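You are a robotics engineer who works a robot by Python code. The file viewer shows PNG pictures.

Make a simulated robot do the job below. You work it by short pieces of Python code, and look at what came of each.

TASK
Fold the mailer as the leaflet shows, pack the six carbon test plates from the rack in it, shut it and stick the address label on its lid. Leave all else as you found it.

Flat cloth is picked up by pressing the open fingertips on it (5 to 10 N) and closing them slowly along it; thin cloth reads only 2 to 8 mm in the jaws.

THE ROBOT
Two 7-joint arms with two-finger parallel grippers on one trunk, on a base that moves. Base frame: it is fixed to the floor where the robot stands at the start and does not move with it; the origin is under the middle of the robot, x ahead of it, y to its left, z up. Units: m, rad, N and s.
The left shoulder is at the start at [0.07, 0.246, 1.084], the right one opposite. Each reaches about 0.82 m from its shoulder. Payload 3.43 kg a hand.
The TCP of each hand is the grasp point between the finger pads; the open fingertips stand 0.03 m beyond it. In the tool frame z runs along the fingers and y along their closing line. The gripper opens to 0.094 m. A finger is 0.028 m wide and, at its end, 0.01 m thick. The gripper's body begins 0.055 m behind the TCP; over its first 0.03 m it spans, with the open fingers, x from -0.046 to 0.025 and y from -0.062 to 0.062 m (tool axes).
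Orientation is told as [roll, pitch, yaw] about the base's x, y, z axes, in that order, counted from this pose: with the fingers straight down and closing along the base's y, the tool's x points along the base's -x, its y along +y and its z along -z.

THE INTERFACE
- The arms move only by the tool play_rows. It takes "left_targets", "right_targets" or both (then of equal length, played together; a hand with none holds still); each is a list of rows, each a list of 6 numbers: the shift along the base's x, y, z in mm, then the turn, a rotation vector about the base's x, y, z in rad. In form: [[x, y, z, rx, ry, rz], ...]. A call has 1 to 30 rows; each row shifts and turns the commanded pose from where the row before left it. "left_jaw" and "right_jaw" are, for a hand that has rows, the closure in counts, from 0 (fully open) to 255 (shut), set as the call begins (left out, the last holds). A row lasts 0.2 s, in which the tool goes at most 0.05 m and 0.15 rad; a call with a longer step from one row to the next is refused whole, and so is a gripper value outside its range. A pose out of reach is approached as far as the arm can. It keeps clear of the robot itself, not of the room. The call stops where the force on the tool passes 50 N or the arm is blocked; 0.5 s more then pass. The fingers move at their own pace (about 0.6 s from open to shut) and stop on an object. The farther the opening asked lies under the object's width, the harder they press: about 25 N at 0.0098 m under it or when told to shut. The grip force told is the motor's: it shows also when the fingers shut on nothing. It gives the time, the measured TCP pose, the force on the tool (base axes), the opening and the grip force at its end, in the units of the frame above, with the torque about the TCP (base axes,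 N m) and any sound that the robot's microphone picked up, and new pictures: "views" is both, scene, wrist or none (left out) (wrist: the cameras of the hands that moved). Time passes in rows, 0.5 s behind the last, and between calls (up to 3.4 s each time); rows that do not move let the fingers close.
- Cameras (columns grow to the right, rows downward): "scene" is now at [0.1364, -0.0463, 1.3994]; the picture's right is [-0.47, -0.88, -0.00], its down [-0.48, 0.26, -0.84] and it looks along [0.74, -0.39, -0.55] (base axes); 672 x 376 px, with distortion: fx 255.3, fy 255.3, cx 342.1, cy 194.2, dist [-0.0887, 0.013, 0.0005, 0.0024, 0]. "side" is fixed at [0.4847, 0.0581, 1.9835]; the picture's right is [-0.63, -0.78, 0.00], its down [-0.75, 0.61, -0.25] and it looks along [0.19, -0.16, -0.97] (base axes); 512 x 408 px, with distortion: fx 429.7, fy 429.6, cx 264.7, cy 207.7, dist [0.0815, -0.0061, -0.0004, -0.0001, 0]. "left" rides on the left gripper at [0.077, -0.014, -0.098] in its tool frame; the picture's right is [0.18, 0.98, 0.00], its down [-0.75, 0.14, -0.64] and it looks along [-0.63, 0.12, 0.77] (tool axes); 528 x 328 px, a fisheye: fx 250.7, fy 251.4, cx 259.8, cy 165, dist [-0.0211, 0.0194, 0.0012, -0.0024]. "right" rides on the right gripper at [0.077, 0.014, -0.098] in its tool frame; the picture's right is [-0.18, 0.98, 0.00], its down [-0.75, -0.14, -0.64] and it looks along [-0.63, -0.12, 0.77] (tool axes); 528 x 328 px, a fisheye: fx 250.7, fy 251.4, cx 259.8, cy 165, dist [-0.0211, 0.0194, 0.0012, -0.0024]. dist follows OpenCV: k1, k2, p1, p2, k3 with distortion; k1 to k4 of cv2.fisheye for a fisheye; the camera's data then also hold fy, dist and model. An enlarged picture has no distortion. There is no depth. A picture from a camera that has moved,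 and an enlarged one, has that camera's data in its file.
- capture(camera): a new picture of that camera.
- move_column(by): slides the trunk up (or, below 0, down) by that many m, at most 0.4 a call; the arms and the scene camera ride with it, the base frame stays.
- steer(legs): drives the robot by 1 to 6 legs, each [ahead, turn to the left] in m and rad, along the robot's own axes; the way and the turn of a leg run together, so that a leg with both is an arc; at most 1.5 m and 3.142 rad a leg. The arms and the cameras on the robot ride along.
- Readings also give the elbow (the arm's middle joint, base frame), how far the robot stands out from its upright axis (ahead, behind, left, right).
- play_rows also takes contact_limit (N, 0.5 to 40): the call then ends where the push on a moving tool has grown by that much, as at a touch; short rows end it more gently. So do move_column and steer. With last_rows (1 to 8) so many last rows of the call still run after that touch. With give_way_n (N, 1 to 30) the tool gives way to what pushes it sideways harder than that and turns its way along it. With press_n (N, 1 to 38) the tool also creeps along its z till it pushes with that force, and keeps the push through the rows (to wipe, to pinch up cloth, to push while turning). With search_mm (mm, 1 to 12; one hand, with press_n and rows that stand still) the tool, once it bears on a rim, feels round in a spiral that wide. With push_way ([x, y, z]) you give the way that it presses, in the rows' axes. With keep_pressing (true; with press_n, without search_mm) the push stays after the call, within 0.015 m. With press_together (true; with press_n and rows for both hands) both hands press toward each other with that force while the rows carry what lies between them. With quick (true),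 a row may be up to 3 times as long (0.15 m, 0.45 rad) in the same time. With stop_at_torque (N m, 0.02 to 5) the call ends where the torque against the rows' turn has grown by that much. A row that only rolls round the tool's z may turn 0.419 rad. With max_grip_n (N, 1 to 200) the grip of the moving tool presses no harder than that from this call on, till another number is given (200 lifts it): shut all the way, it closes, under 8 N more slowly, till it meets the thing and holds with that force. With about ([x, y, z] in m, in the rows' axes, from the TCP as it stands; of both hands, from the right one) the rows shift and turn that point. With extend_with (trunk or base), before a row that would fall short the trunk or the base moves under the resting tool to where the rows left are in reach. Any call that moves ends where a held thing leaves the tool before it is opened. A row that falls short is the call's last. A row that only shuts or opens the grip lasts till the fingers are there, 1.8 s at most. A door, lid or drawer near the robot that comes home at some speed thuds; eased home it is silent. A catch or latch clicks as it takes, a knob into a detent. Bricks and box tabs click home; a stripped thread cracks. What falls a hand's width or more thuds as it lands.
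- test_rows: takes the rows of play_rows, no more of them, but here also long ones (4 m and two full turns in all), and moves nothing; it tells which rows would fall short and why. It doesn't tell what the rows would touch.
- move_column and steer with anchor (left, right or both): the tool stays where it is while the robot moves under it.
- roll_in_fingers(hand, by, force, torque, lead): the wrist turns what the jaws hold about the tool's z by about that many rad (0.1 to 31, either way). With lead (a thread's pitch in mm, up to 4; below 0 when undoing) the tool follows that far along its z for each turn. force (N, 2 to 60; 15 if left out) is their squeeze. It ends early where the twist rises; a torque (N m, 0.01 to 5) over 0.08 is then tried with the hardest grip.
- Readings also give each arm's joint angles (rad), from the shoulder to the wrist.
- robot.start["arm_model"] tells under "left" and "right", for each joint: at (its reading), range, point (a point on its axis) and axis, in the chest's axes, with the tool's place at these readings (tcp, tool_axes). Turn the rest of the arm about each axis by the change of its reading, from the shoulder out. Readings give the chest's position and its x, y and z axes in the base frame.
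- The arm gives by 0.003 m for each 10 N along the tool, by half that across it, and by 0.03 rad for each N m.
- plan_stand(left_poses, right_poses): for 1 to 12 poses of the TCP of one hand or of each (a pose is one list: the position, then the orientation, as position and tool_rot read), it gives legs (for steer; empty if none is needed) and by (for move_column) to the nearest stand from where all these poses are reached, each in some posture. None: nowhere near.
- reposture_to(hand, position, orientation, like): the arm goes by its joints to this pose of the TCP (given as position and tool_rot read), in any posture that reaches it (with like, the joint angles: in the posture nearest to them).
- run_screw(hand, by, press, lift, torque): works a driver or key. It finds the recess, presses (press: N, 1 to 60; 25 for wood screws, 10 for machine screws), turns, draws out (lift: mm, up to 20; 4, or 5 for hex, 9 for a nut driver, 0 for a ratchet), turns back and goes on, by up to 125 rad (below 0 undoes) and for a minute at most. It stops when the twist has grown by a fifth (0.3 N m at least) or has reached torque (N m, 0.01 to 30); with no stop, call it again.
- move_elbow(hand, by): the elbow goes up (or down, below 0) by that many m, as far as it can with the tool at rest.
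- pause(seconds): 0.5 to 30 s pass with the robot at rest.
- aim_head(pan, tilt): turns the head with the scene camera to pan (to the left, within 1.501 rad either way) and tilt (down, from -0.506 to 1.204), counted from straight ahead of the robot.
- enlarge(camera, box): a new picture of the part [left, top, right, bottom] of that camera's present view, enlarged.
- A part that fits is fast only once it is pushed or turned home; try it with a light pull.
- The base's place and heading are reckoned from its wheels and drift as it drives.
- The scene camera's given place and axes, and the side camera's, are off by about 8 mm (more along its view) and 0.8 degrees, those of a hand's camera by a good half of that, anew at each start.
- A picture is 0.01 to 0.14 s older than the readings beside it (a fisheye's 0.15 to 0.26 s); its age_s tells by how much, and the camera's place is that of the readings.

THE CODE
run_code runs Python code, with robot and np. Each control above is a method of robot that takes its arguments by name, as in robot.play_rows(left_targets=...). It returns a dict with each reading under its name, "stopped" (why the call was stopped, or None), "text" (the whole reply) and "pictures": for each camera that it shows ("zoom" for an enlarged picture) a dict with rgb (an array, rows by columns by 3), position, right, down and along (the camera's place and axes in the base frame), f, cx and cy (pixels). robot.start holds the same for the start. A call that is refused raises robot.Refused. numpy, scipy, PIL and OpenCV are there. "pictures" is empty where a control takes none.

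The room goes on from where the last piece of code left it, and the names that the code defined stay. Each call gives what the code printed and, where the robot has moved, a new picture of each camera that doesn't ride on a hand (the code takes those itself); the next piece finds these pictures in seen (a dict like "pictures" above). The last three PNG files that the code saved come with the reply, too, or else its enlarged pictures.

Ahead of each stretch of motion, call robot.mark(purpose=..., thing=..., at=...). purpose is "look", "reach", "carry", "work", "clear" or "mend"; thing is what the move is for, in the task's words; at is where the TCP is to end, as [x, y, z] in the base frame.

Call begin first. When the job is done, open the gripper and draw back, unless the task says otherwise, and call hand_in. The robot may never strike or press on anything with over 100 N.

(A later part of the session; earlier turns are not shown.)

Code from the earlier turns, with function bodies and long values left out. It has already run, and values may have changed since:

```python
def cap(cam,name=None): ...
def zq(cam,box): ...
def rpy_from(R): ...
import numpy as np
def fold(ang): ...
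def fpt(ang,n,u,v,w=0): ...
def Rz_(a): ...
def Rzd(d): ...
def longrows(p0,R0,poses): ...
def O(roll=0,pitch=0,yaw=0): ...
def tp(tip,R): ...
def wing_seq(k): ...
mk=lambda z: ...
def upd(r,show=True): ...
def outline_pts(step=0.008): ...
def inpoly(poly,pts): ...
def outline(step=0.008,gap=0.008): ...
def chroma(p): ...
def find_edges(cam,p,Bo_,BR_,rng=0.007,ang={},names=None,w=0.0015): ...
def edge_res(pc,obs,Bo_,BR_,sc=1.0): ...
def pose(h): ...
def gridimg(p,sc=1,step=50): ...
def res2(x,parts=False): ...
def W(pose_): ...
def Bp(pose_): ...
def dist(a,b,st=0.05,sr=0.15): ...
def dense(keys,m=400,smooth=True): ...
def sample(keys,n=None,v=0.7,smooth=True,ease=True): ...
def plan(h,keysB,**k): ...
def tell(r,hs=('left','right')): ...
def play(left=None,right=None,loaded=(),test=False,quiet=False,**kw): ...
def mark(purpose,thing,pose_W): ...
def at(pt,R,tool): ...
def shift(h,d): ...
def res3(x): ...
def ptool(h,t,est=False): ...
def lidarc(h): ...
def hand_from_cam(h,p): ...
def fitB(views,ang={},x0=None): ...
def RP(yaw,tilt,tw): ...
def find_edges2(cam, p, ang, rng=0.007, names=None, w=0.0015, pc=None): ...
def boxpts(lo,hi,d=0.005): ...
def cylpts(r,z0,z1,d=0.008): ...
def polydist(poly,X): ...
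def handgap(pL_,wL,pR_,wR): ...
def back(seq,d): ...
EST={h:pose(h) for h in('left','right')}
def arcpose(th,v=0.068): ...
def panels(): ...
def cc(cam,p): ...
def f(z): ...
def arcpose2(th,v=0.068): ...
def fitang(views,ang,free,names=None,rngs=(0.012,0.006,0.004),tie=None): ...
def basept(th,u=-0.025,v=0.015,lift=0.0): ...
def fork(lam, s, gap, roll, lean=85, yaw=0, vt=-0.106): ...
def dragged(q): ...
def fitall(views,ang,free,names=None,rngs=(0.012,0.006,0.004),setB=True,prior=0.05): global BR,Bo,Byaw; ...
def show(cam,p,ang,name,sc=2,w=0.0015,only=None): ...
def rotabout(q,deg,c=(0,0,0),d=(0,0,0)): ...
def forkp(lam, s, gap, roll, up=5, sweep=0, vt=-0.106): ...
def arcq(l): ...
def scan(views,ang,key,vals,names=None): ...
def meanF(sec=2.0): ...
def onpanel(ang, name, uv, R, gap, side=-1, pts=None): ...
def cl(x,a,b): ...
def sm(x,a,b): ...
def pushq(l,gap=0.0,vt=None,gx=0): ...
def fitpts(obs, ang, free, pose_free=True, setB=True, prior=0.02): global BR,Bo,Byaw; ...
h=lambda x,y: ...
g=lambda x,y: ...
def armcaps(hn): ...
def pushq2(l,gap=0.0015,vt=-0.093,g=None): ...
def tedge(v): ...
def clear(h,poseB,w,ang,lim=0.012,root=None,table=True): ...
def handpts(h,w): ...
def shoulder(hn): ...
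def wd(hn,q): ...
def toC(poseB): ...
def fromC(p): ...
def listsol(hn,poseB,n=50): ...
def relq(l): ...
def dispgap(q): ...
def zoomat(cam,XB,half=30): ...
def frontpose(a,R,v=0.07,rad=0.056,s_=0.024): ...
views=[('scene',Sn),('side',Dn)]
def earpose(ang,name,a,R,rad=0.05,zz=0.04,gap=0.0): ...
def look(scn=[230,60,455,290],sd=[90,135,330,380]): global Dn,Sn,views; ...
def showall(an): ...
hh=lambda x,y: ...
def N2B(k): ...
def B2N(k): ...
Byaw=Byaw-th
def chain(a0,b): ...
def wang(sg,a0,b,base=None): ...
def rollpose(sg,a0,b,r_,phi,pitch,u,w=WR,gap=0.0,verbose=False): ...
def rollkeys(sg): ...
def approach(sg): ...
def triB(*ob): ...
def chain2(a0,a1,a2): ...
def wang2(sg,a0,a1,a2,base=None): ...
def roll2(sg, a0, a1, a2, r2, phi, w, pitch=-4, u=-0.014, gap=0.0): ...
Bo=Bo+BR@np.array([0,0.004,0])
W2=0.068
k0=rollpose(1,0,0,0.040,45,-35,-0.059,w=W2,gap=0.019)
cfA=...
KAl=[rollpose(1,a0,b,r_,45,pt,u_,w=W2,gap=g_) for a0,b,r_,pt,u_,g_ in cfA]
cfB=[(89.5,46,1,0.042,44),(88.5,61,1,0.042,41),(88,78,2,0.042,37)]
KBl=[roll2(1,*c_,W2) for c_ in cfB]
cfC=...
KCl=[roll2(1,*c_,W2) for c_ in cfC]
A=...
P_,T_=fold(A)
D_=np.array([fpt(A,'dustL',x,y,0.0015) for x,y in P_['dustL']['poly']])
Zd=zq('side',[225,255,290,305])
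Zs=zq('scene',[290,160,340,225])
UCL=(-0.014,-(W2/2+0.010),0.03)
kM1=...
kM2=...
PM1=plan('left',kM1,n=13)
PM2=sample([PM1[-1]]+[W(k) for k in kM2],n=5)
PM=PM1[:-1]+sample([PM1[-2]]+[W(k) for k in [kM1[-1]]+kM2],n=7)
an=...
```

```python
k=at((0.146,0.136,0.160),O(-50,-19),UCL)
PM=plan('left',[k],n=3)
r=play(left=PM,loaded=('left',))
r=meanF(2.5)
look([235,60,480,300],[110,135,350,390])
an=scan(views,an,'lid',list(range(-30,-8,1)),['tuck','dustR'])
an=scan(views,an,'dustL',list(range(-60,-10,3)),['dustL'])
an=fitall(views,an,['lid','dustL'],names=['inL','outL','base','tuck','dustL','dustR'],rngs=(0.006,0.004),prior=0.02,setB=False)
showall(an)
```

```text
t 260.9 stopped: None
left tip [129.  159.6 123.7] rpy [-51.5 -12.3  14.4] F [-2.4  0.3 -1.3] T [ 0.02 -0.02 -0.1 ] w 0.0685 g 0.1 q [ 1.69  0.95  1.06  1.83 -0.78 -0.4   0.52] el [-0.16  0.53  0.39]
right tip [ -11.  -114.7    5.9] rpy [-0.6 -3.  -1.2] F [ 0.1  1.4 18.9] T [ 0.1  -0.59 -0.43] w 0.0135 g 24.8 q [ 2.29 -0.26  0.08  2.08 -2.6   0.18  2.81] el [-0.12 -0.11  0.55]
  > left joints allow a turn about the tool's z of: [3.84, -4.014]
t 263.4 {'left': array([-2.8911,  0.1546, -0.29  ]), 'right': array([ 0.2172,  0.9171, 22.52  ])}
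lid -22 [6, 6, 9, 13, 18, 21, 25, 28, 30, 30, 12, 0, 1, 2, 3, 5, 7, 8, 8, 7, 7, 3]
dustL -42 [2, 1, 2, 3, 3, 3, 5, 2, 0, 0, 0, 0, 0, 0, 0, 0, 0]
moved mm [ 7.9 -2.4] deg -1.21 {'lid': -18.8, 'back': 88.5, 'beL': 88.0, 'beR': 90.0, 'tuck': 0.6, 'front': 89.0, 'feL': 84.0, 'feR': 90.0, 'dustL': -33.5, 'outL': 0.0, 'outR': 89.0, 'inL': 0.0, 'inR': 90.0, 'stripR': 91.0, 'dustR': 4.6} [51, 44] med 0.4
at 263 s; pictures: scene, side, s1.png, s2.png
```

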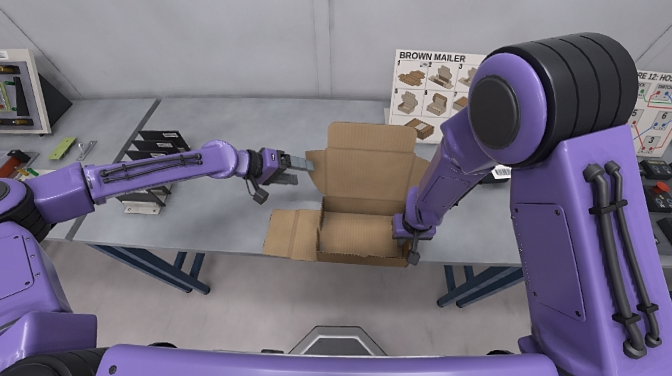

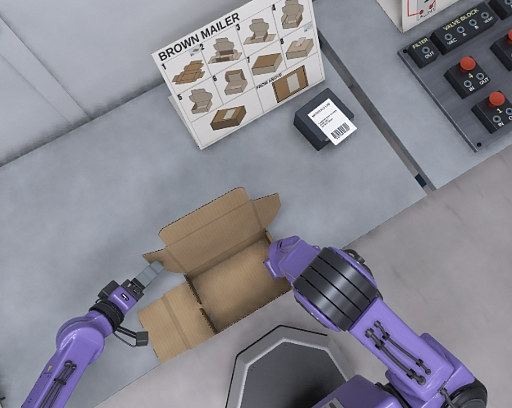

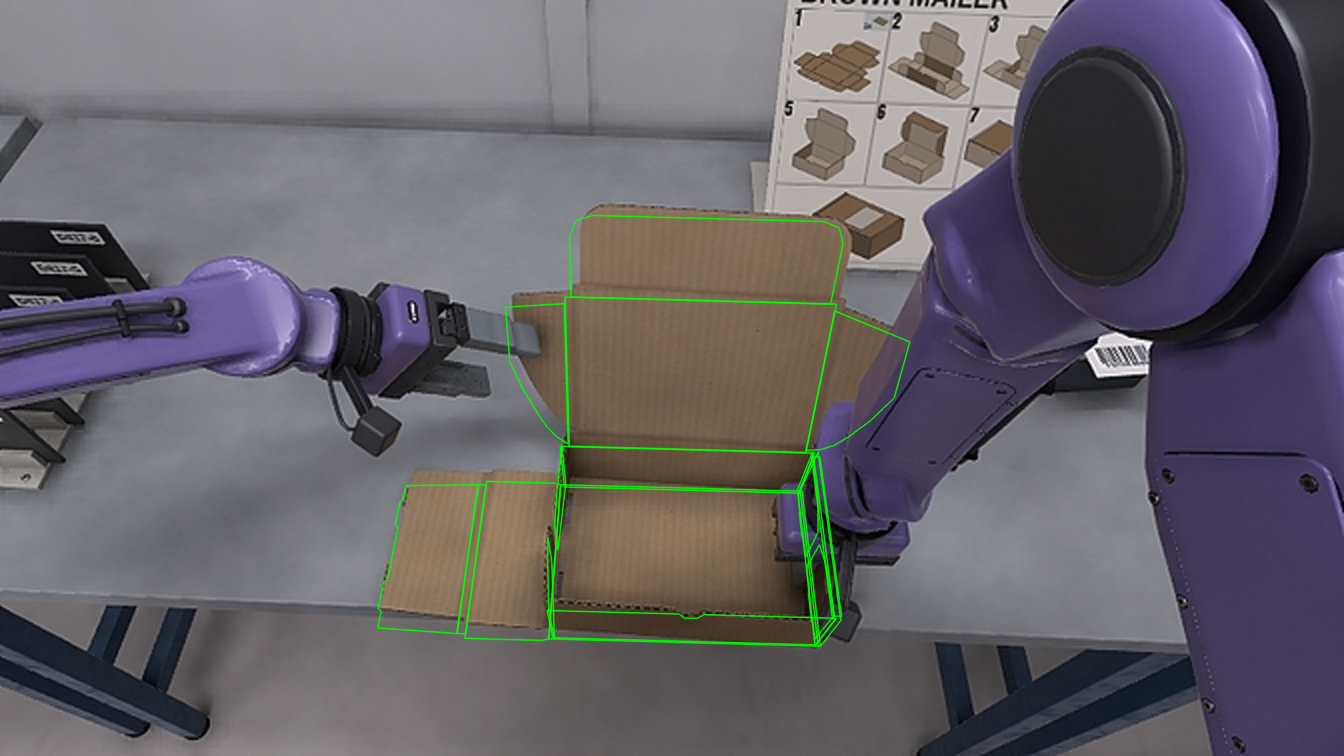

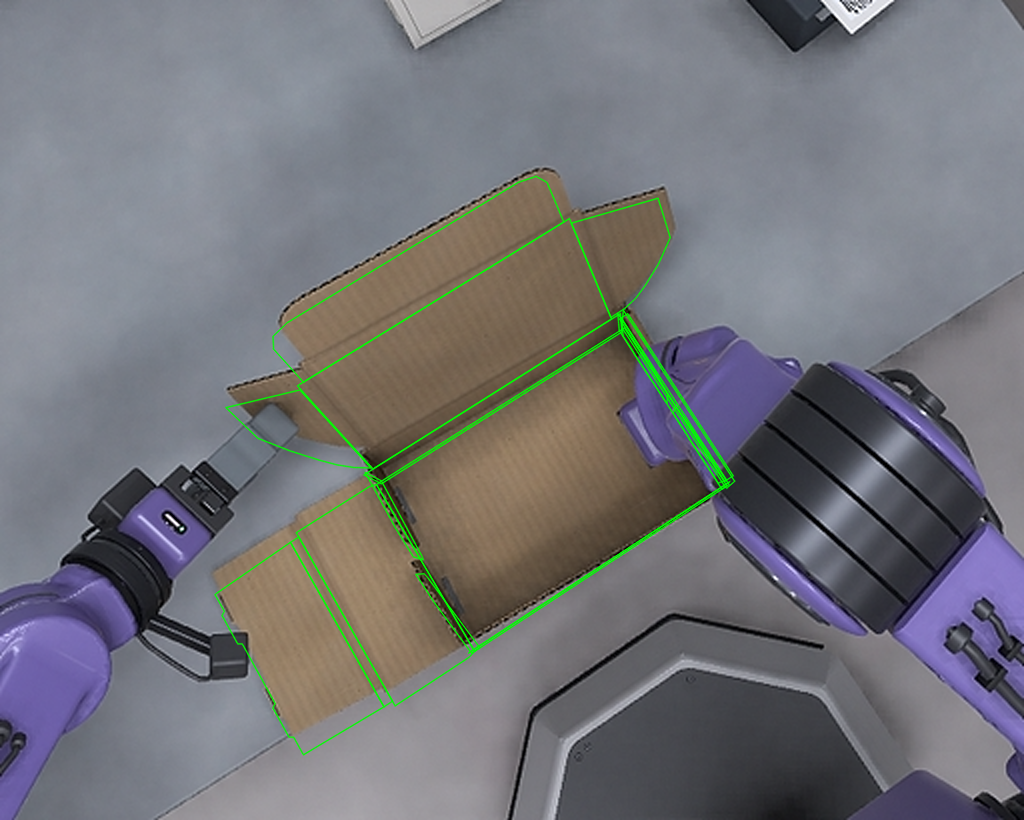

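```python
import inspect
P,T=fold(A)
for k,v in P.items(): print(k,{a:(np.round(np.array(b)*1000,1).tolist() if a=='poly' else b) for a,b in v.items()})
look([235,60,480,300],[110,135,350,390])
an=dict(A,dustL=-33,lid=-19)
showall(an)
print(len(KAl),len(KBl),len(KCl))
```

```text
base {'par': None, 'poly': [[-76.3, -118.3], [76.3, -118.3], [76.3, 118.3], [-76.3, 118.3]], 'p': array([0., 0., 0.]), 'ax': array([0., 0., 1.])}
front {'par': 'base', 'poly': [[-76.3, -114.7], [-76.3, 114.7], [-149.1, 114.7], [-149.1, 10.1], [-139.5, 5.1], [-139.5, -5.1], [-149.1, -10.1], [-149.1, -114.7]], 'p': array([-0.0763,  0.    ,  0.    ]), 'ax': array([0., 1., 0.])}
back {'par': 'base', 'poly': [[76.3, -114.7], [76.3, 114.7], [149.1, 114.7], [149.1, -114.7]], 'p': array([0.0763, 0.    , 0.    ]), 'ax': array([ 0., -1.,  0.])}
lid {'par': 'back', 'poly': [[149.1, -106.7], [149.1, 106.7], [298.2, 106.7], [298.2, -106.7]], 'p': array([0.1491, 0.    , 0.    ]), 'ax': array([ 0., -1.,  0.])}
tuck {'par': 'lid', 'poly': [[298.2, -102.1], [298.2, 102.1], [348.8, 102.1], [360.9, 97.1], [365.5, 84.9], [365.5, -84.9], [360.9, -97.1], [348.8, -102.1]], 'p': array([0.2982, 0.    , 0.    ]), 'ax': array([ 0., -1.,  0.])}
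feL {'par': 'front', 'poly': [[-79.9, 114.7], [-79.9, 183.0], [-82.9, 186.5], [-131.4, 186.5], [-144.6, 161.8], [-147.6, 114.7]], 'p': array([0.    , 0.1147, 0.    ]), 'ax': array([1., 0., 0.])}
beL {'par': 'back', 'poly': [[79.9, 114.7], [79.9, 183.0], [82.9, 186.5], [131.4, 186.5], [144.6, 161.8], [147.6, 114.7]], 'p': array([0.    , 0.1147, 0.    ]), 'ax': array([1., 0., 0.])}
outL {'par': 'base', 'poly': [[-76.3, 118.3], [-77.8, 124.4], [-77.8, 191.1], [77.8, 191.1], [77.8, 124.4], [76.3, 118.3]], 'p': array([0.    , 0.1183, 0.    ]), 'ax': array([1., 0., 0.])}
stripL {'par': 'outL', 'poly': [[-73.8, 191.1], [-73.8, 198.7], [73.8, 198.7], [73.8, 191.1]], 'p': array([0.    , 0.1911, 0.    ]), 'ax': array([1., 0., 0.])}
inL {'par': 'stripL', 'poly': [[-73.8, 198.7], [-70.8, 268.4], [-55.6, 268.4], [-53.6, 271.5], [-28.3, 271.5], [-26.3, 268.4], [26.3, 268.4], [28.3, 271.5], [53.6, 271.5], [55.6, 268.4], [70.8, 268.4], [73.8, 198.7]], 'p': array([0.    , 0.1987, 0.    ]), 'ax': array([1., 0., 0.])}
dustL {'par': 'lid', 'poly': [[151.6, 106.7], [153.7, 119.3], [159.7, 130.4], [169.8, 140.5], [189.1, 155.7], [214.3, 170.4], [268.9, 170.4], [292.2, 106.7]], 'p': array([0.    , 0.1067, 0.    ]), 'ax': array([1., 0., 0.])}
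feR {'par': 'front', 'poly': [[-79.9, -114.7], [-79.9, -183.0], [-82.9, -186.5], [-131.4, -186.5], [-144.6, -161.8], [-147.6, -114.7]], 'p': array([ 0.    , -0.1147,  0.    ]), 'ax': array([-1.,  0.,  0.])}
beR {'par': 'back', 'poly': [[79.9, -114.7], [79.9, -183.0], [82.9, -186.5], [131.4, -186.5], [144.6, -161.8], [147.6, -114.7]], 'p': array([ 0.    , -0.1147,  0.    ]), 'ax': array([-1.,  0.,  0.])}
outR {'par': 'base', 'poly': [[-76.3, -118.3], [-77.8, -124.4], [-77.8, -191.1], [77.8, -191.1], [77.8, -124.4], [76.3, -118.3]], 'p': array([ 0.    , -0.1183,  0.    ]), 'ax': array([-1.,  0.,  0.])}
stripR {'par': 'outR', 'poly': [[-73.8, -191.1], [-73.8, -198.7], [73.8, -198.7], [73.8, -191.1]], 'p': array([ 0.    , -0.1911,  0.    ]), 'ax': array([-1.,  0.,  0.])}
inR {'par': 'stripR', 'poly': [[-73.8, -198.7], [-70.8, -268.4], [-55.6, -268.4], [-53.6, -271.5], [-28.3, -271.5], [-26.3, -268.4], [26.3, -268.4], [28.3, -271.5], [53.6, -271.5], [55.6, -268.4], [70.8, -268.4], [73.8, -198.7]], 'p': array([ 0.    , -0.1987,  0.    ]), 'ax': array([-1.,  0.,  0.])}
dustR {'par': 'lid', 'poly': [[151.6, -106.7], [153.7, -119.3], [159.7, -130.4], [169.8, -140.5], [189.1, -155.7], [214.3, -170.4], [268.9, -170.4], [292.2, -106.7]], 'p': array([ 0.    , -0.1067,  0.    ]), 'ax': array([-1.,  0.,  0.])}
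7 3 7
at 263 s; pictures: s1.png, s2.png
```

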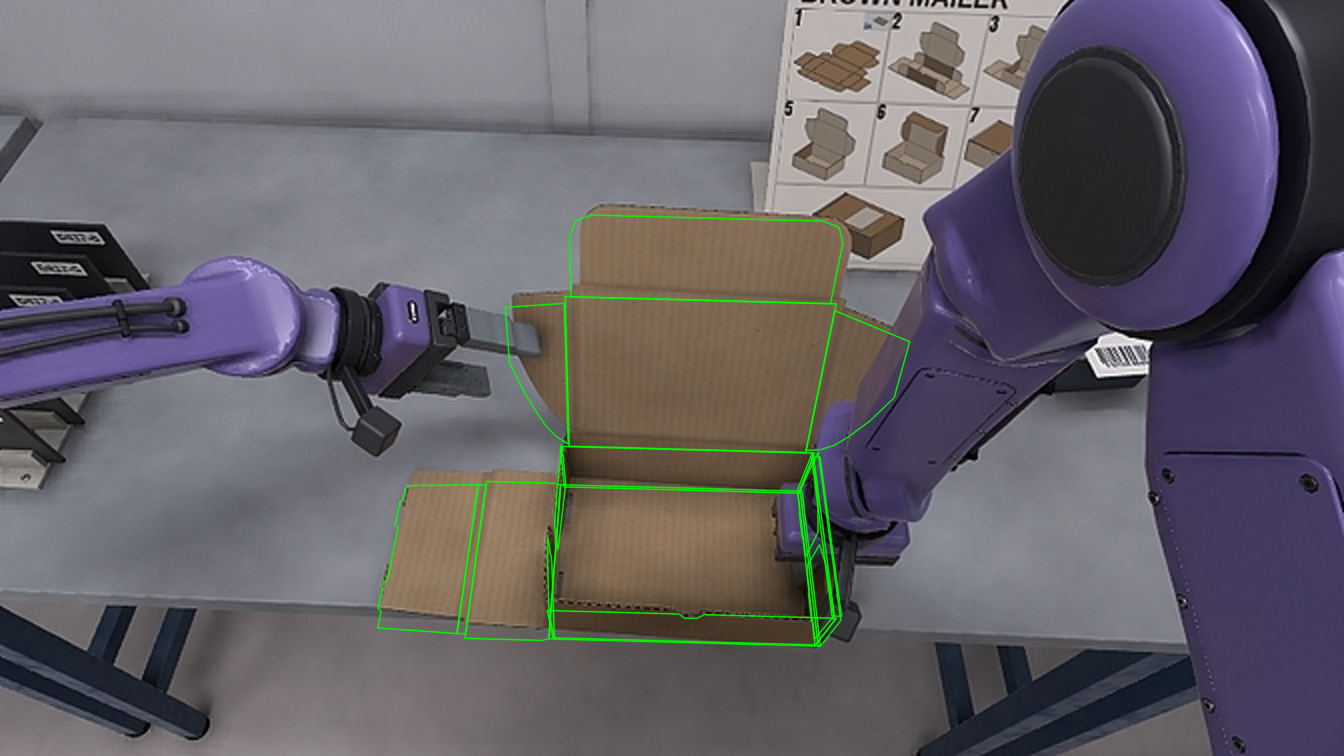

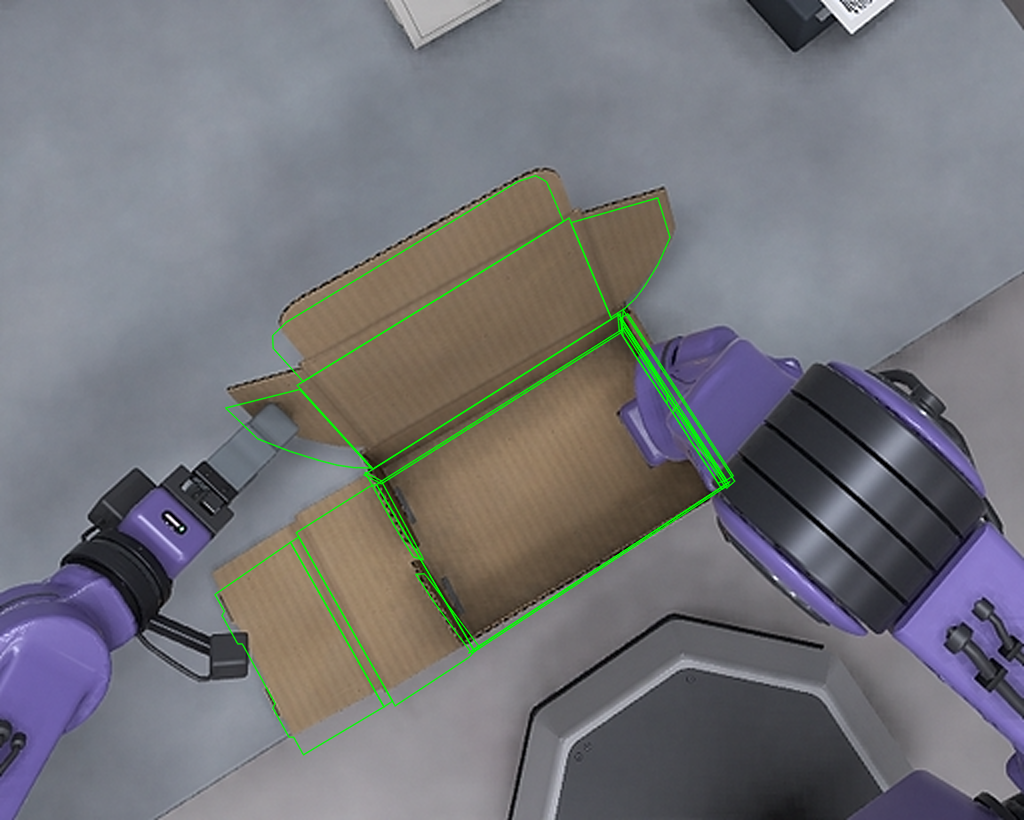

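```python
cur=Bp(EST['left']); print(cur[0], cur[0]+0.03*cur[1][:,2], np.degrees(rpy_from(cur[1])))
tip0=cur[0]+0.03*cur[1][:,2]
v0=tp(tip0+[-0.07,0.012,0.0],O(-50,-16)); v1=tp((-0.015,0.215,0.112),O(-48,-10))
Pl=plan('left',[v0,v1])
an=dict(A,dustL=10,lid=-1)
for q in Pl: 
    b=Bp(q); print(((b[0]+0.03*b[1][:,2])*1000).round(0),clear('left',b,0.068,an),wd('left',b))
play(left=Pl,test=True)
```

```text
[0.123  0.1825 0.1416] [0.1328 0.1608 0.1234] [-51.5721 -12.0796  14.7764]
[120. 162. 123.] {} 0.42
[ 97. 165. 123.] {'f-:dustL': -1.5} 0.402
[ 68. 171. 123.] {'f-:dustL': -1.5} 0.379
[ 41. 181. 122.] {} 0.36
[ 15. 194. 118.] {} 0.345
[ -5. 207. 114.] {} 0.335
[-15. 215. 112.] {} 0.33
7 rows: every row is in reach
at 263 s; pictures: scene, side
```

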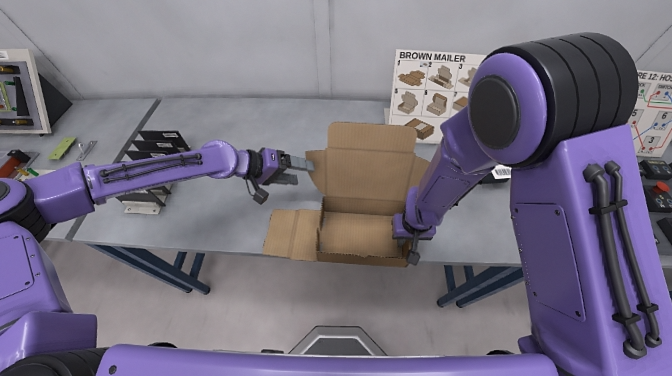

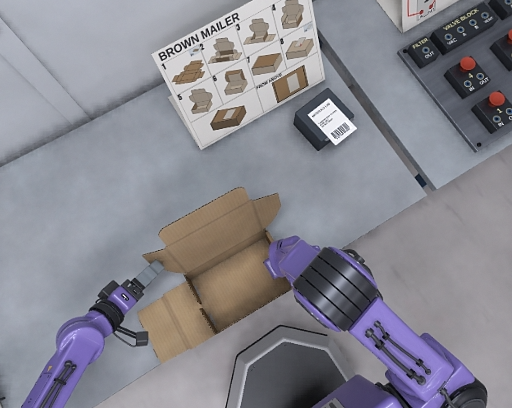

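```python
mark('clear','left dust flap of the mailer',Pl[-1])
r=play(left=Pl)
look([235,60,480,300],[110,135,350,390])
an=dict(A,dustL=5,lid=-3)
an=scan(views,an,'lid',[-9,-6,-3,0,3],['tuck'])
an=fitall(views,an,['lid','tuck','dustL','dustR'],names=['inL','outL','base','tuck','dustL','dustR'])
showall(an); print(Bo,Byaw,tedge(0),tedge(0.24))
```

```text
left err mm [-0.7  0.  -0.5] [ 0.14 -0.07 -0.08]
t 265.4 stopped: None
left tip [-15.7 215.1 111.5] rpy [-48.3  -6.8   7.4] F [ 0.2  0.2 -0.4] T [-0.04  0.01  0.  ] w 0.0686 g 0.1 q [ 1.84  1.39  0.86  2.24 -0.92 -0.61  0.57] el [-0.27  0.59  0.39]
right tip [ -10.1 -115.3    3.9] rpy [-0.6 -3.  -1.2] F [-0.3  0.9 25.5] T [ 0.2   0.48 -0.42] w 0.0135 g 24.9 q [ 2.28 -0.26  0.08  2.08 -2.6   0.18  2.81] el [-0.11 -0.1   0.55]
  > left joints allow a turn about the tool's z of: [3.665, -4.189]
lid -9 [22, 1, 5, 2, 0]
moved mm [ 5.6 -2.7] deg -1.99 {'lid': -7.6, 'back': 88.5, 'beL': 88.0, 'beR': 90.0, 'tuck': 2.1, 'front': 89.0, 'feL': 84.0, 'feR': 90.0, 'dustL': -3.0, 'outL': 0.0, 'outR': 89.0, 'inL': 0.0, 'inR': 90.0, 'stripR': 91.0, 'dustR': 2.4} [57, 51] med 0.32
[0.5822 0.0536 0.8514] -0.13739152107518723 -0.06146060865691955 -0.06345143681534288
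at 265 s; pictures: scene, side, s1.png, s2.png
```

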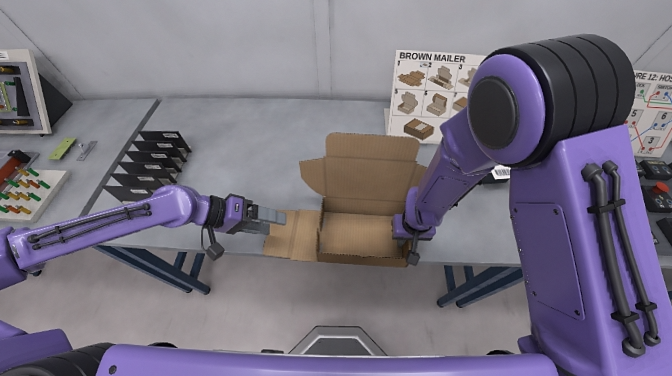

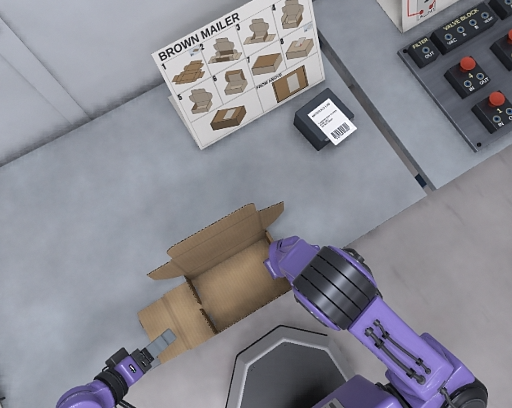

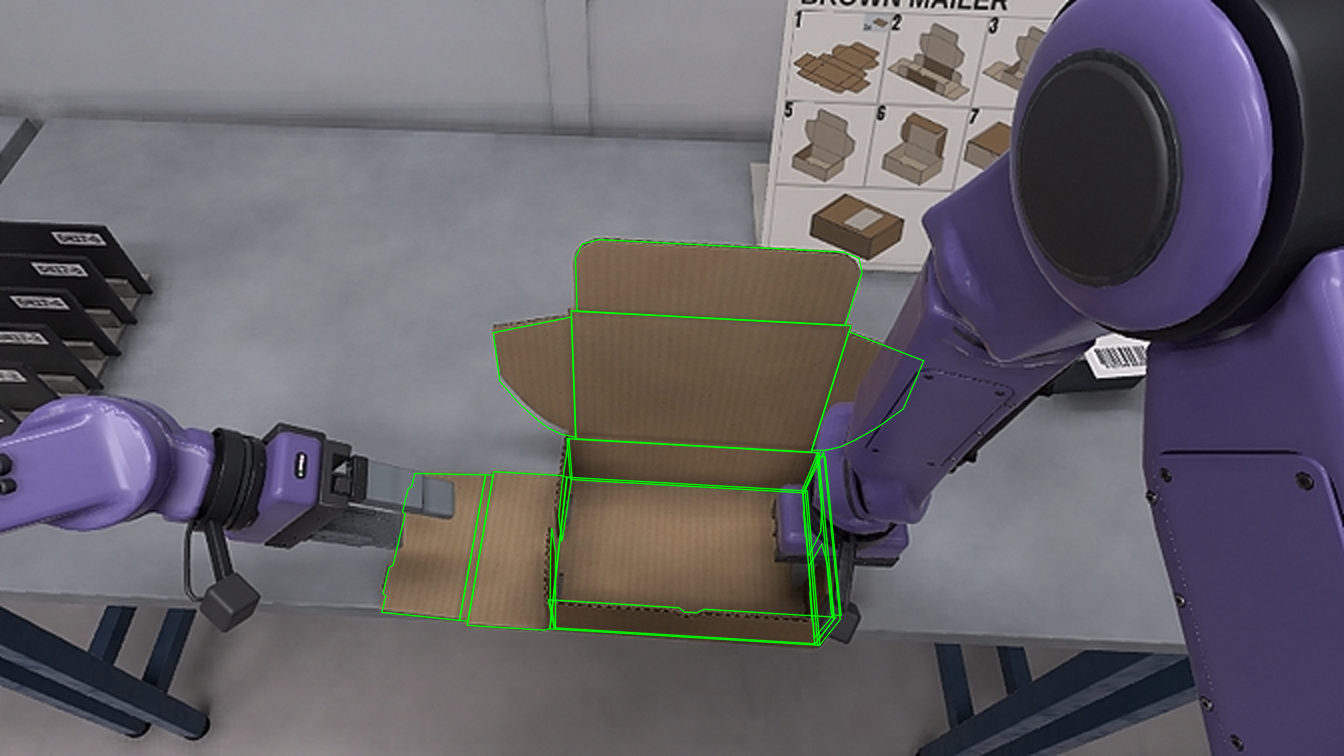

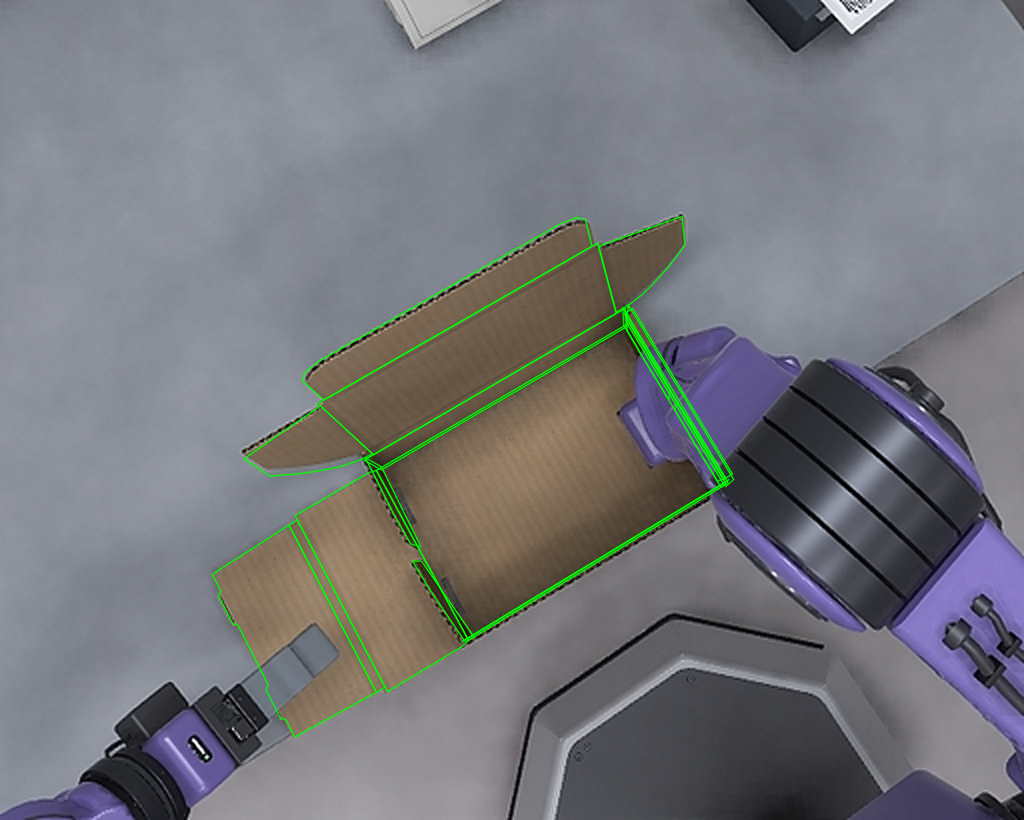

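```python
A=dict(an)
m=pose('right'); EST['right']=(m[0]-[0,0,0.008],Rzd(0.7)@m[1])
tgtR=(m[0]-[0,0,0.001],Rzd(1.8)@m[1])
# predicted frame
keepF=(Bo.copy(),Byaw)
c=m[0].copy(); d=np.radians(2.4)
Bo=Rz_(d)@(Bo-c)+c; Byaw+=d; BR=Rz_(Byaw); print(Bo,Byaw,tedge(0),tedge(0.24))
v2=tp((-0.078,0.258,0.058),O(-45,-8)); v3=tp((-0.108,0.266,0.008),O(-45,-24))
Pl=plan('left',[v2,v3])
for q in Pl: 
    b=Bp(q); print(((b[0]+0.03*b[1][:,2])*1000).round(0),clear('left',b,0.068,A,lim=0.02),wd('left',b))
Pr=sample([EST['right'],tgtR],n=4)
play(left=Pl,right=Pr,test=True)
```

```text
[0.5775 0.0547 0.8514] -0.09550361902732332 -0.056768351737992176 -0.04870300363349948
[-25. 225. 104.] {} 0.325
[-44. 239.  90.] {} 0.319
[-67. 254.  69.] {} 0.314
[-85. 260.  48.] {} 0.305
[-97. 264.  30.] {} 0.297
[-105.  266.   16.] {} 0.295
[-108.  266.    8.] {} 0.296
7 rows: every row is in reach
at 265 s; pictures: scene, side
```

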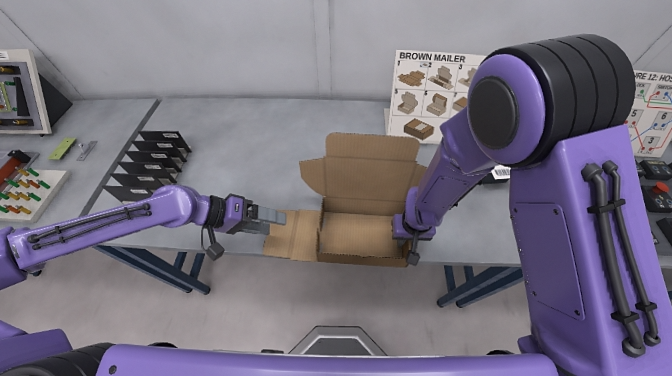

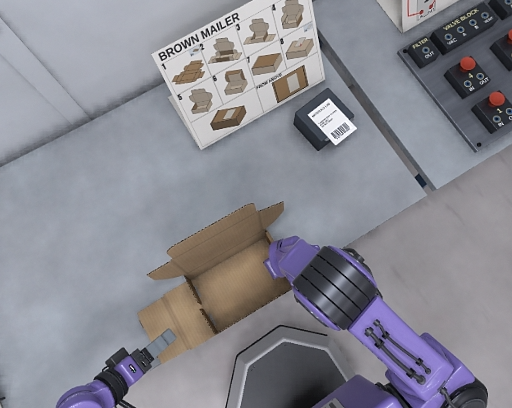

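```python
mark('reach','left side wall of the mailer',Pl[-1])
r=play(left=Pl,right=Pr,loaded=('right',))
look([235,60,480,300],[110,135,350,390])
an=fitall(views,A,['lid','tuck','dustL','dustR'],names=['inL','outL','base','tuck','dustL','dustR'])
showall(an); print(Bo,Byaw,tedge(0),tedge(0.24))
```

```text
left err mm [-1.6 -0.7  0.1] [ 0.09  0.37 -0.09]
t 267.9 stopped: None
left tip [-109.8  265.3    8. ] rpy [-47.4 -16.4  17.3] F [-0.1 -0.8  0.3] T [-0.    0.02  0.02] w 0.0686 g 0.0 q [ 1.63  1.73  0.55  2.37 -1.67 -0.16  0.5 ] el [-0.38  0.6   0.36]
right tip [ -12.2 -114.2    3.5] rpy [-0.6 -2.6 -0.2] F [ 0.5 -0.4  9.3] T [ 0.24  0.59 -0.04] w 0.0132 g 24.9 q [ 2.29 -0.29  0.07  2.08 -2.48  0.2   2.67] el [-0.12 -0.09  0.54]
  > left joints allow a turn about the tool's z of: [4.712, -2.443]
  > right joints allow a turn about the tool's z of: [0.175, -5.934]
moved mm [-0.  -0.5] deg 0.12 {'lid': -7.8, 'back': 88.5, 'beL': 88.0, 'beR': 90.0, 'tuck': 2.9, 'front': 89.0, 'feL': 84.0, 'feR': 90.0, 'dustL': -7.0, 'outL': 0.0, 'outR': 89.0, 'inL': 0.0, 'inR': 90.0, 'stripR': 91.0, 'dustR': 2.7} [74, 63] med 0.29
[0.5774 0.0542 0.8514] -0.09337645610984309 -0.05674712320586547 -0.048170642143737445
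at 268 s; pictures: scene, side, s1.png, s2.png
```

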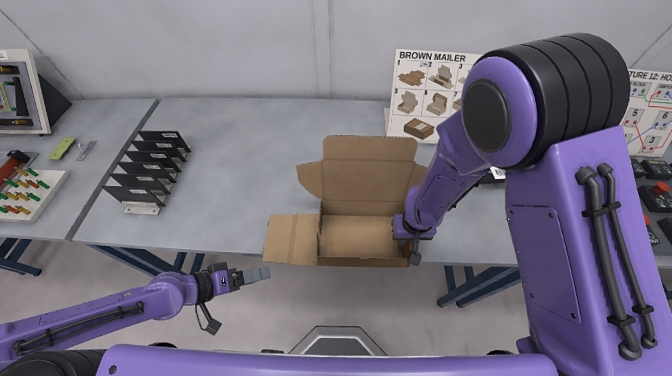

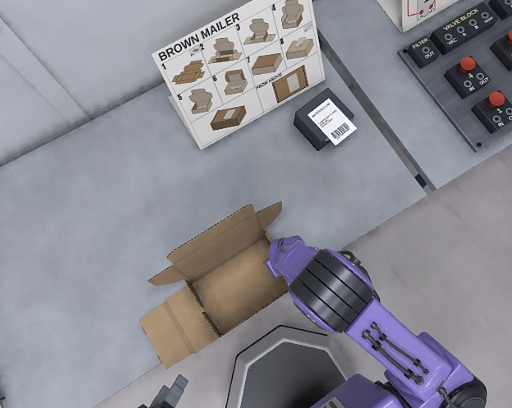

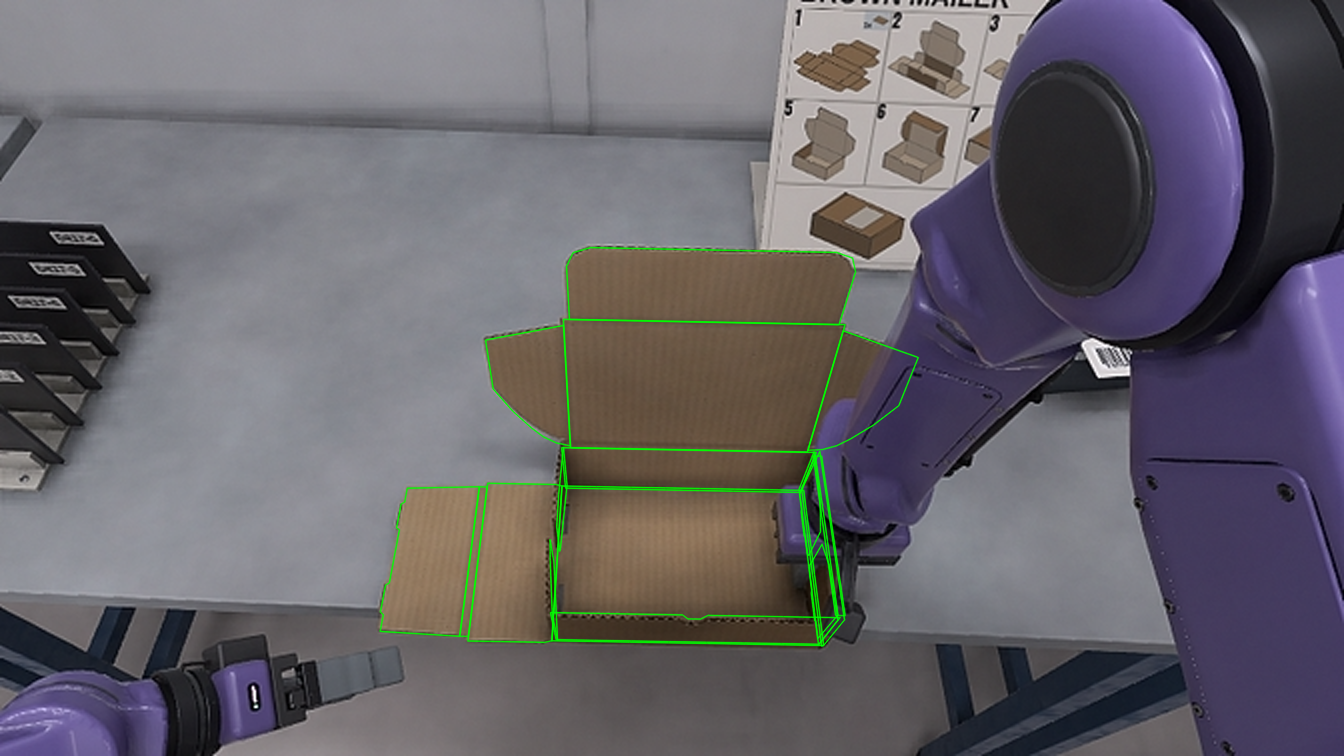

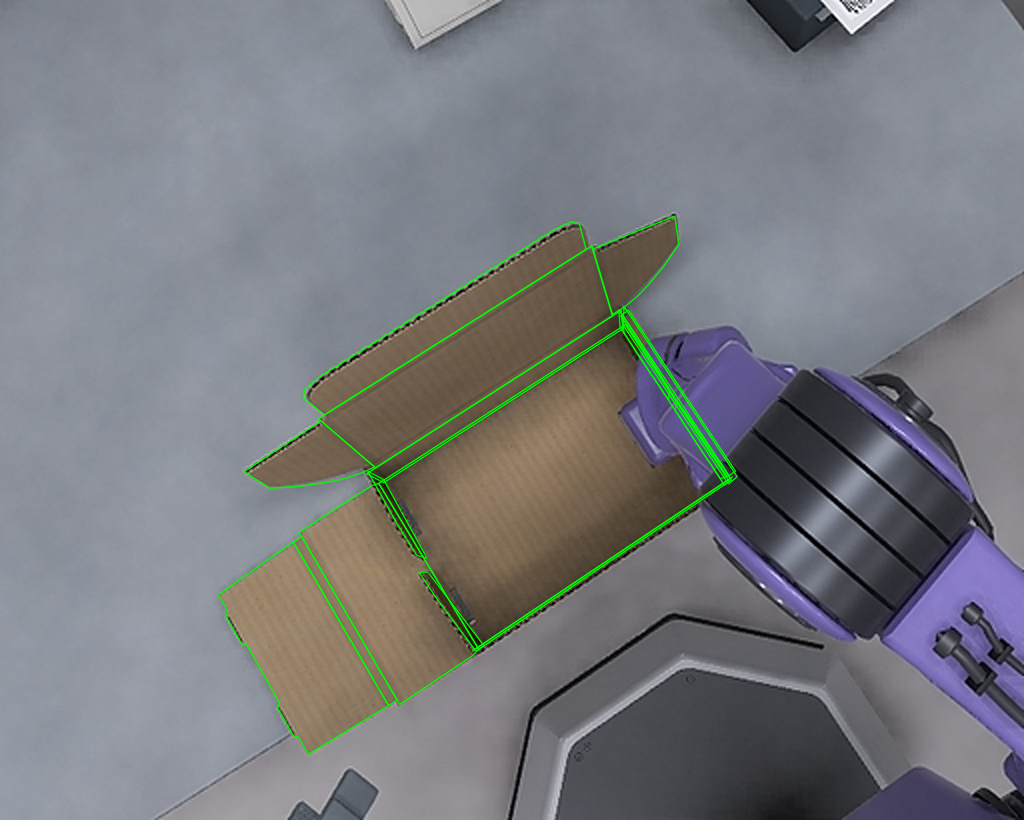

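```python
A=dict(an)
print(W2)
for c,k in zip(cfA,KAl):
    q=rollpose(1,c[0],c[1],c[2],45,c[3],c[4],w=W2,gap=c[5])
    print(c,np.round((q[0]-k[0])*1000,1),np.degrees(rpy_from(k[1])).round(0),((k[0]+0.03*k[1][:,2])*1000).round(0),clear('left',k,W2,wang(1,c[0],c[1]),lim=0.012),wd('left',k))
for c,k in zip(cfB+cfC,KBl+KCl):
    q=roll2(1,*c,W2)
    print(c,np.round((q[0]-k[0])*1000,1),np.degrees(rpy_from(k[1])).round(0),((k[0]+0.03*k[1][:,2])*1000).round(0),clear('left',k,W2,wang2(1,*c[:3]),lim=0.010),wd('left',k),handgap(k,W2,Bp(pose('right')),0.0135))
print(clear('left',k0,W2,A,lim=0.03))
K0=[(k0[0]+[-0.030,0,0.012],k0[1]),(k0[0]+[-0.014,0,0],k0[1]),k0]
for k in K0: print(((k[0]+0.03*k[1][:,2])*1000).round(0),clear('left',k,W2,A,lim=0.02))
```

```text
0.068
(0, 0, 0.04, -35, -0.059, 0.011) [0. 0. 0.] [-51. -24.  26.] [-70. 264. -49.] {'f-:table': 10.8, 'f-:inL': -1.2} 0.35
(20, 4, 0.041, -35, -0.059, 0.004) [0. 0. 0.] [-51. -24.  26.] [-70. 259.   3.] {'f-:inL': -1.4} 0.304
(40, 8, 0.046, -33, -0.057, 0) [0. 0. 0.] [-50. -23.  25.] [-69. 237.  49.] {'f-:inL': -0.6} 0.265
(58, 8, 0.048, -25, -0.044, 0) [0. 0. 0.] [-48. -17.  18.] [-57. 217.  85.] {'f-:inL': 0.0} 0.257
(76, 8, 0.05, -15, -0.018, 0) [0. 0. 0.] [-46. -11.  11.] [-32. 178.  99.] {'f-:inL': 0.0} 0.292
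(90, 16, 0.051, -8, -0.003, 0) [0. 0. 0.] [-45.  -6.   6.] [-17. 137. 100.] {'f-:inL': 0.0} 0.327
(90, 32, 0.051, -5, 0.0, 0) [0. 0. 0.] [-45.  -4.   4.] [-14. 122.  94.] {'f-:inL': 0.0} 0.344
(89.5, 46, 1, 0.042, 44) [0. 0. 0.] [-44.  -3.   3.] [-14. 109.  85.] {'f-:inL': 0.0} 0.351 135
(88.5, 61, 1, 0.042, 41) [0. 0. 0.] [-41.  -3.   3.] [-14. 104.  77.] {'f+:feL': 6.3, 'f+:outL': 7.8, 'f-:inL': 0.0} 0.354 129
(88, 78, 2, 0.042, 37) [0. 0. 0.] [-37.  -3.   2.] [-14. 100.  65.] {'f+:feL': 3.8, 'f+:outL': 5.3, 'f-:inL': 0.0} 0.358 124
(88.5, 74, 18, 0.042, 31) [0. 0. 0.] [-31.  -3.   2.] [-14. 100.  60.] {'f+:feL': 5.8, 'f+:outL': 7.9, 'f-:inL': 0.0} 0.36 123
(89, 78, 29, 0.042, 25) [0. 0. 0.] [-25.  -4.   2.] [-14. 102.  51.] {'f+:feL': 9.3, 'f-:inL': 0.0} 0.365 124
(89, 80, 42, 0.042, 19) [0. 0. 0.] [-19.  -4.   1.] [-14. 107.  43.] {'f-:inL': 0.0} 0.37 128
(89, 83, 54, 0.042, 12) [0. 0. 0.] [-12.  -4.   1.] [-14. 115.  38.] {'f-:inL': 0.0} 0.376 133
(89, 84, 67, 0.042, 7) [0. 0. 0.] [-7. -4.  0.] [-14. 123.  34.] {'f-:inL': 0.0} 0.381 138
(88.5, 82, 83, 0.042, 2) [0. 0. 0.] [-2. -4.  0.] [-14. 133.  33.] {'f-:inL': 0.0} 0.385 131
(88, 72, 103, 0.042, -1) [0. 0. 0.] [ 1. -4. -0.] [-14. 141.  34.] {'f-:stripL': 6.0, 'f-:inL': 0.0} 0.386 128
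{'f+:table': 12.8, 'f-:table': 10.8, 'f-:inL': 1.3}
[-100.  264.  -45.] {'f-:inL': 17.4}
[-84. 264. -57.] {'f-:inL': 13.0}
[-70. 264. -57.] {'f+:table': 12.8, 'f-:table': 10.8, 'f-:inL': 1.3}
at 268 s; pictures: none, as the robot has not moved
```

```python
Pa=plan('left',K0,n=5)
Pb=sample([W(k) for k in [k0]+KAl],n=17)
Pl=Pa+Pb
play(left=Pl,test=True)
rows=longrows(*EST['left'],Pl); print(np.round([np.linalg.norm(x[:3]) for x in rows]),np.round([np.linalg.norm(x[3:]) for x in rows],2))
for q in Pl[:9]:
    b=Bp(q); print(((b[0]+0.03*b[1][:,2])*1000).round(0),clear('left',b,W2,A,lim=0.012),wd('left',b))
```

```text
22 rows: every row is in reach
[13. 20. 22. 21. 13.  8. 14. 18. 18. 18. 18. 18. 18. 18. 15. 16. 16. 17. 18. 18. 14.  8.] [0.04 0.07 0.09 0.   0.   0.   0.   0.   0.   0.01 0.01 0.01 0.05 0.05 0.05 0.05 0.05 0.05 0.05 0.05 0.04 0.02]
[-107.  266.   -4.] {} 0.302
[-105.  265.  -24.] {} 0.316
[-101.  264.  -45.] {} 0.334
[-83. 264. -57.] {'f-:inL': 11.9} 0.352
[-70. 264. -57.] {'f-:table': 10.8, 'f-:inL': 1.3} 0.357
[-70. 264. -49.] {'f-:table': 10.8, 'f-:inL': -1.1} 0.35
[-71. 264. -35.] {'f-:table': 10.9, 'f-:inL': -1.5} 0.337
[-71. 262. -17.] {'f-:inL': 4.2} 0.322
[-70. 259.   1.] {} 0.306
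at 268 s; pictures: scene, side
```

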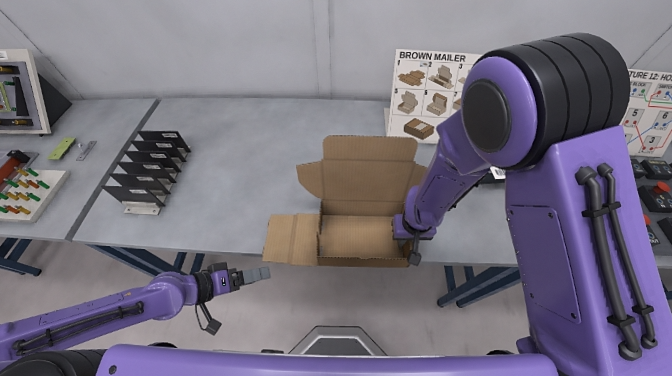

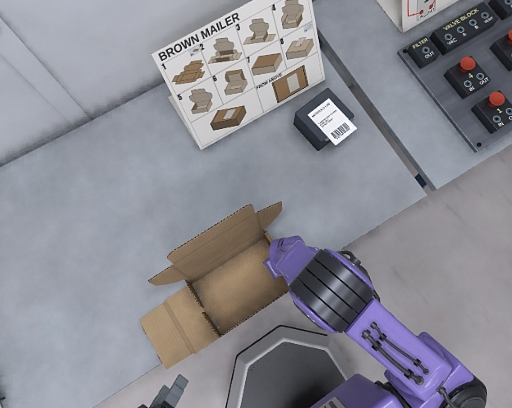

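```python
mark('reach','left side wall of the mailer',Pa[-1])
r=play(left=Pa)
mark('work','left side wall of the mailer',Pb[-1])
r=play(left=Pb,loaded=('left',))
look([235,60,480,300],[110,135,350,390])
an=wang2(1,90,30,2)
showall(an)
pl=cap('left'); show('left',pl,an,'s3.png')
```

```text
left err mm [-1.2  0.8  1. ] [-0.04 -0.11  0.12]
t 269.3 stopped: None
left tip [-71.6 265.  -56.2] rpy [-50.8 -24.   26.5] F [ 0.3 -0.5  0.5] T [0.   0.   0.01] w 0.0686 g 0.1 q [ 2.46  2.04 -0.31  2.13 -2.23 -0.12  0.74] el [-0.41  0.57  0.26]
right tip [ -12.4 -113.9    3.5] rpy [-0.6 -2.4 -0. ] F [0.1 0.4 4.7] T [ 0.13 -0.38  0.  ] w 0.0132 g 24.7 q [ 2.29 -0.29  0.07  2.08 -2.49  0.2   2.67] el [-0.12 -0.09  0.54]
  > left joints allow a turn about the tool's z of: [4.363, -2.793]
t 273.6 stopped: None
left tip [-15.  121.8  95.5] rpy [-45.4  -3.4   3.3] F [-2.4  1.4  0.7] T [-0.08  0.03 -0.12] w 0.0686 g 0.1 q [ 2.28  0.39  0.28  2.18 -2.02  0.41  1.77] el [-0.12  0.42  0.54]
right tip [ -10.8 -114.7    4.1] rpy [-0.5 -2.6 -0.4] F [ 1.5 -1.9  5.9] T [ 0.22  0.06 -0.24] w 0.0132 g 25.1 q [ 2.28 -0.29  0.07  2.08 -2.48  0.2   2.67] el [-0.12 -0.09  0.55]
  > left joints allow a turn about the tool's z of: [5.585, -1.396]
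at 274 s; pictures: scene, side, s1.png, s2.png, s3.png
```

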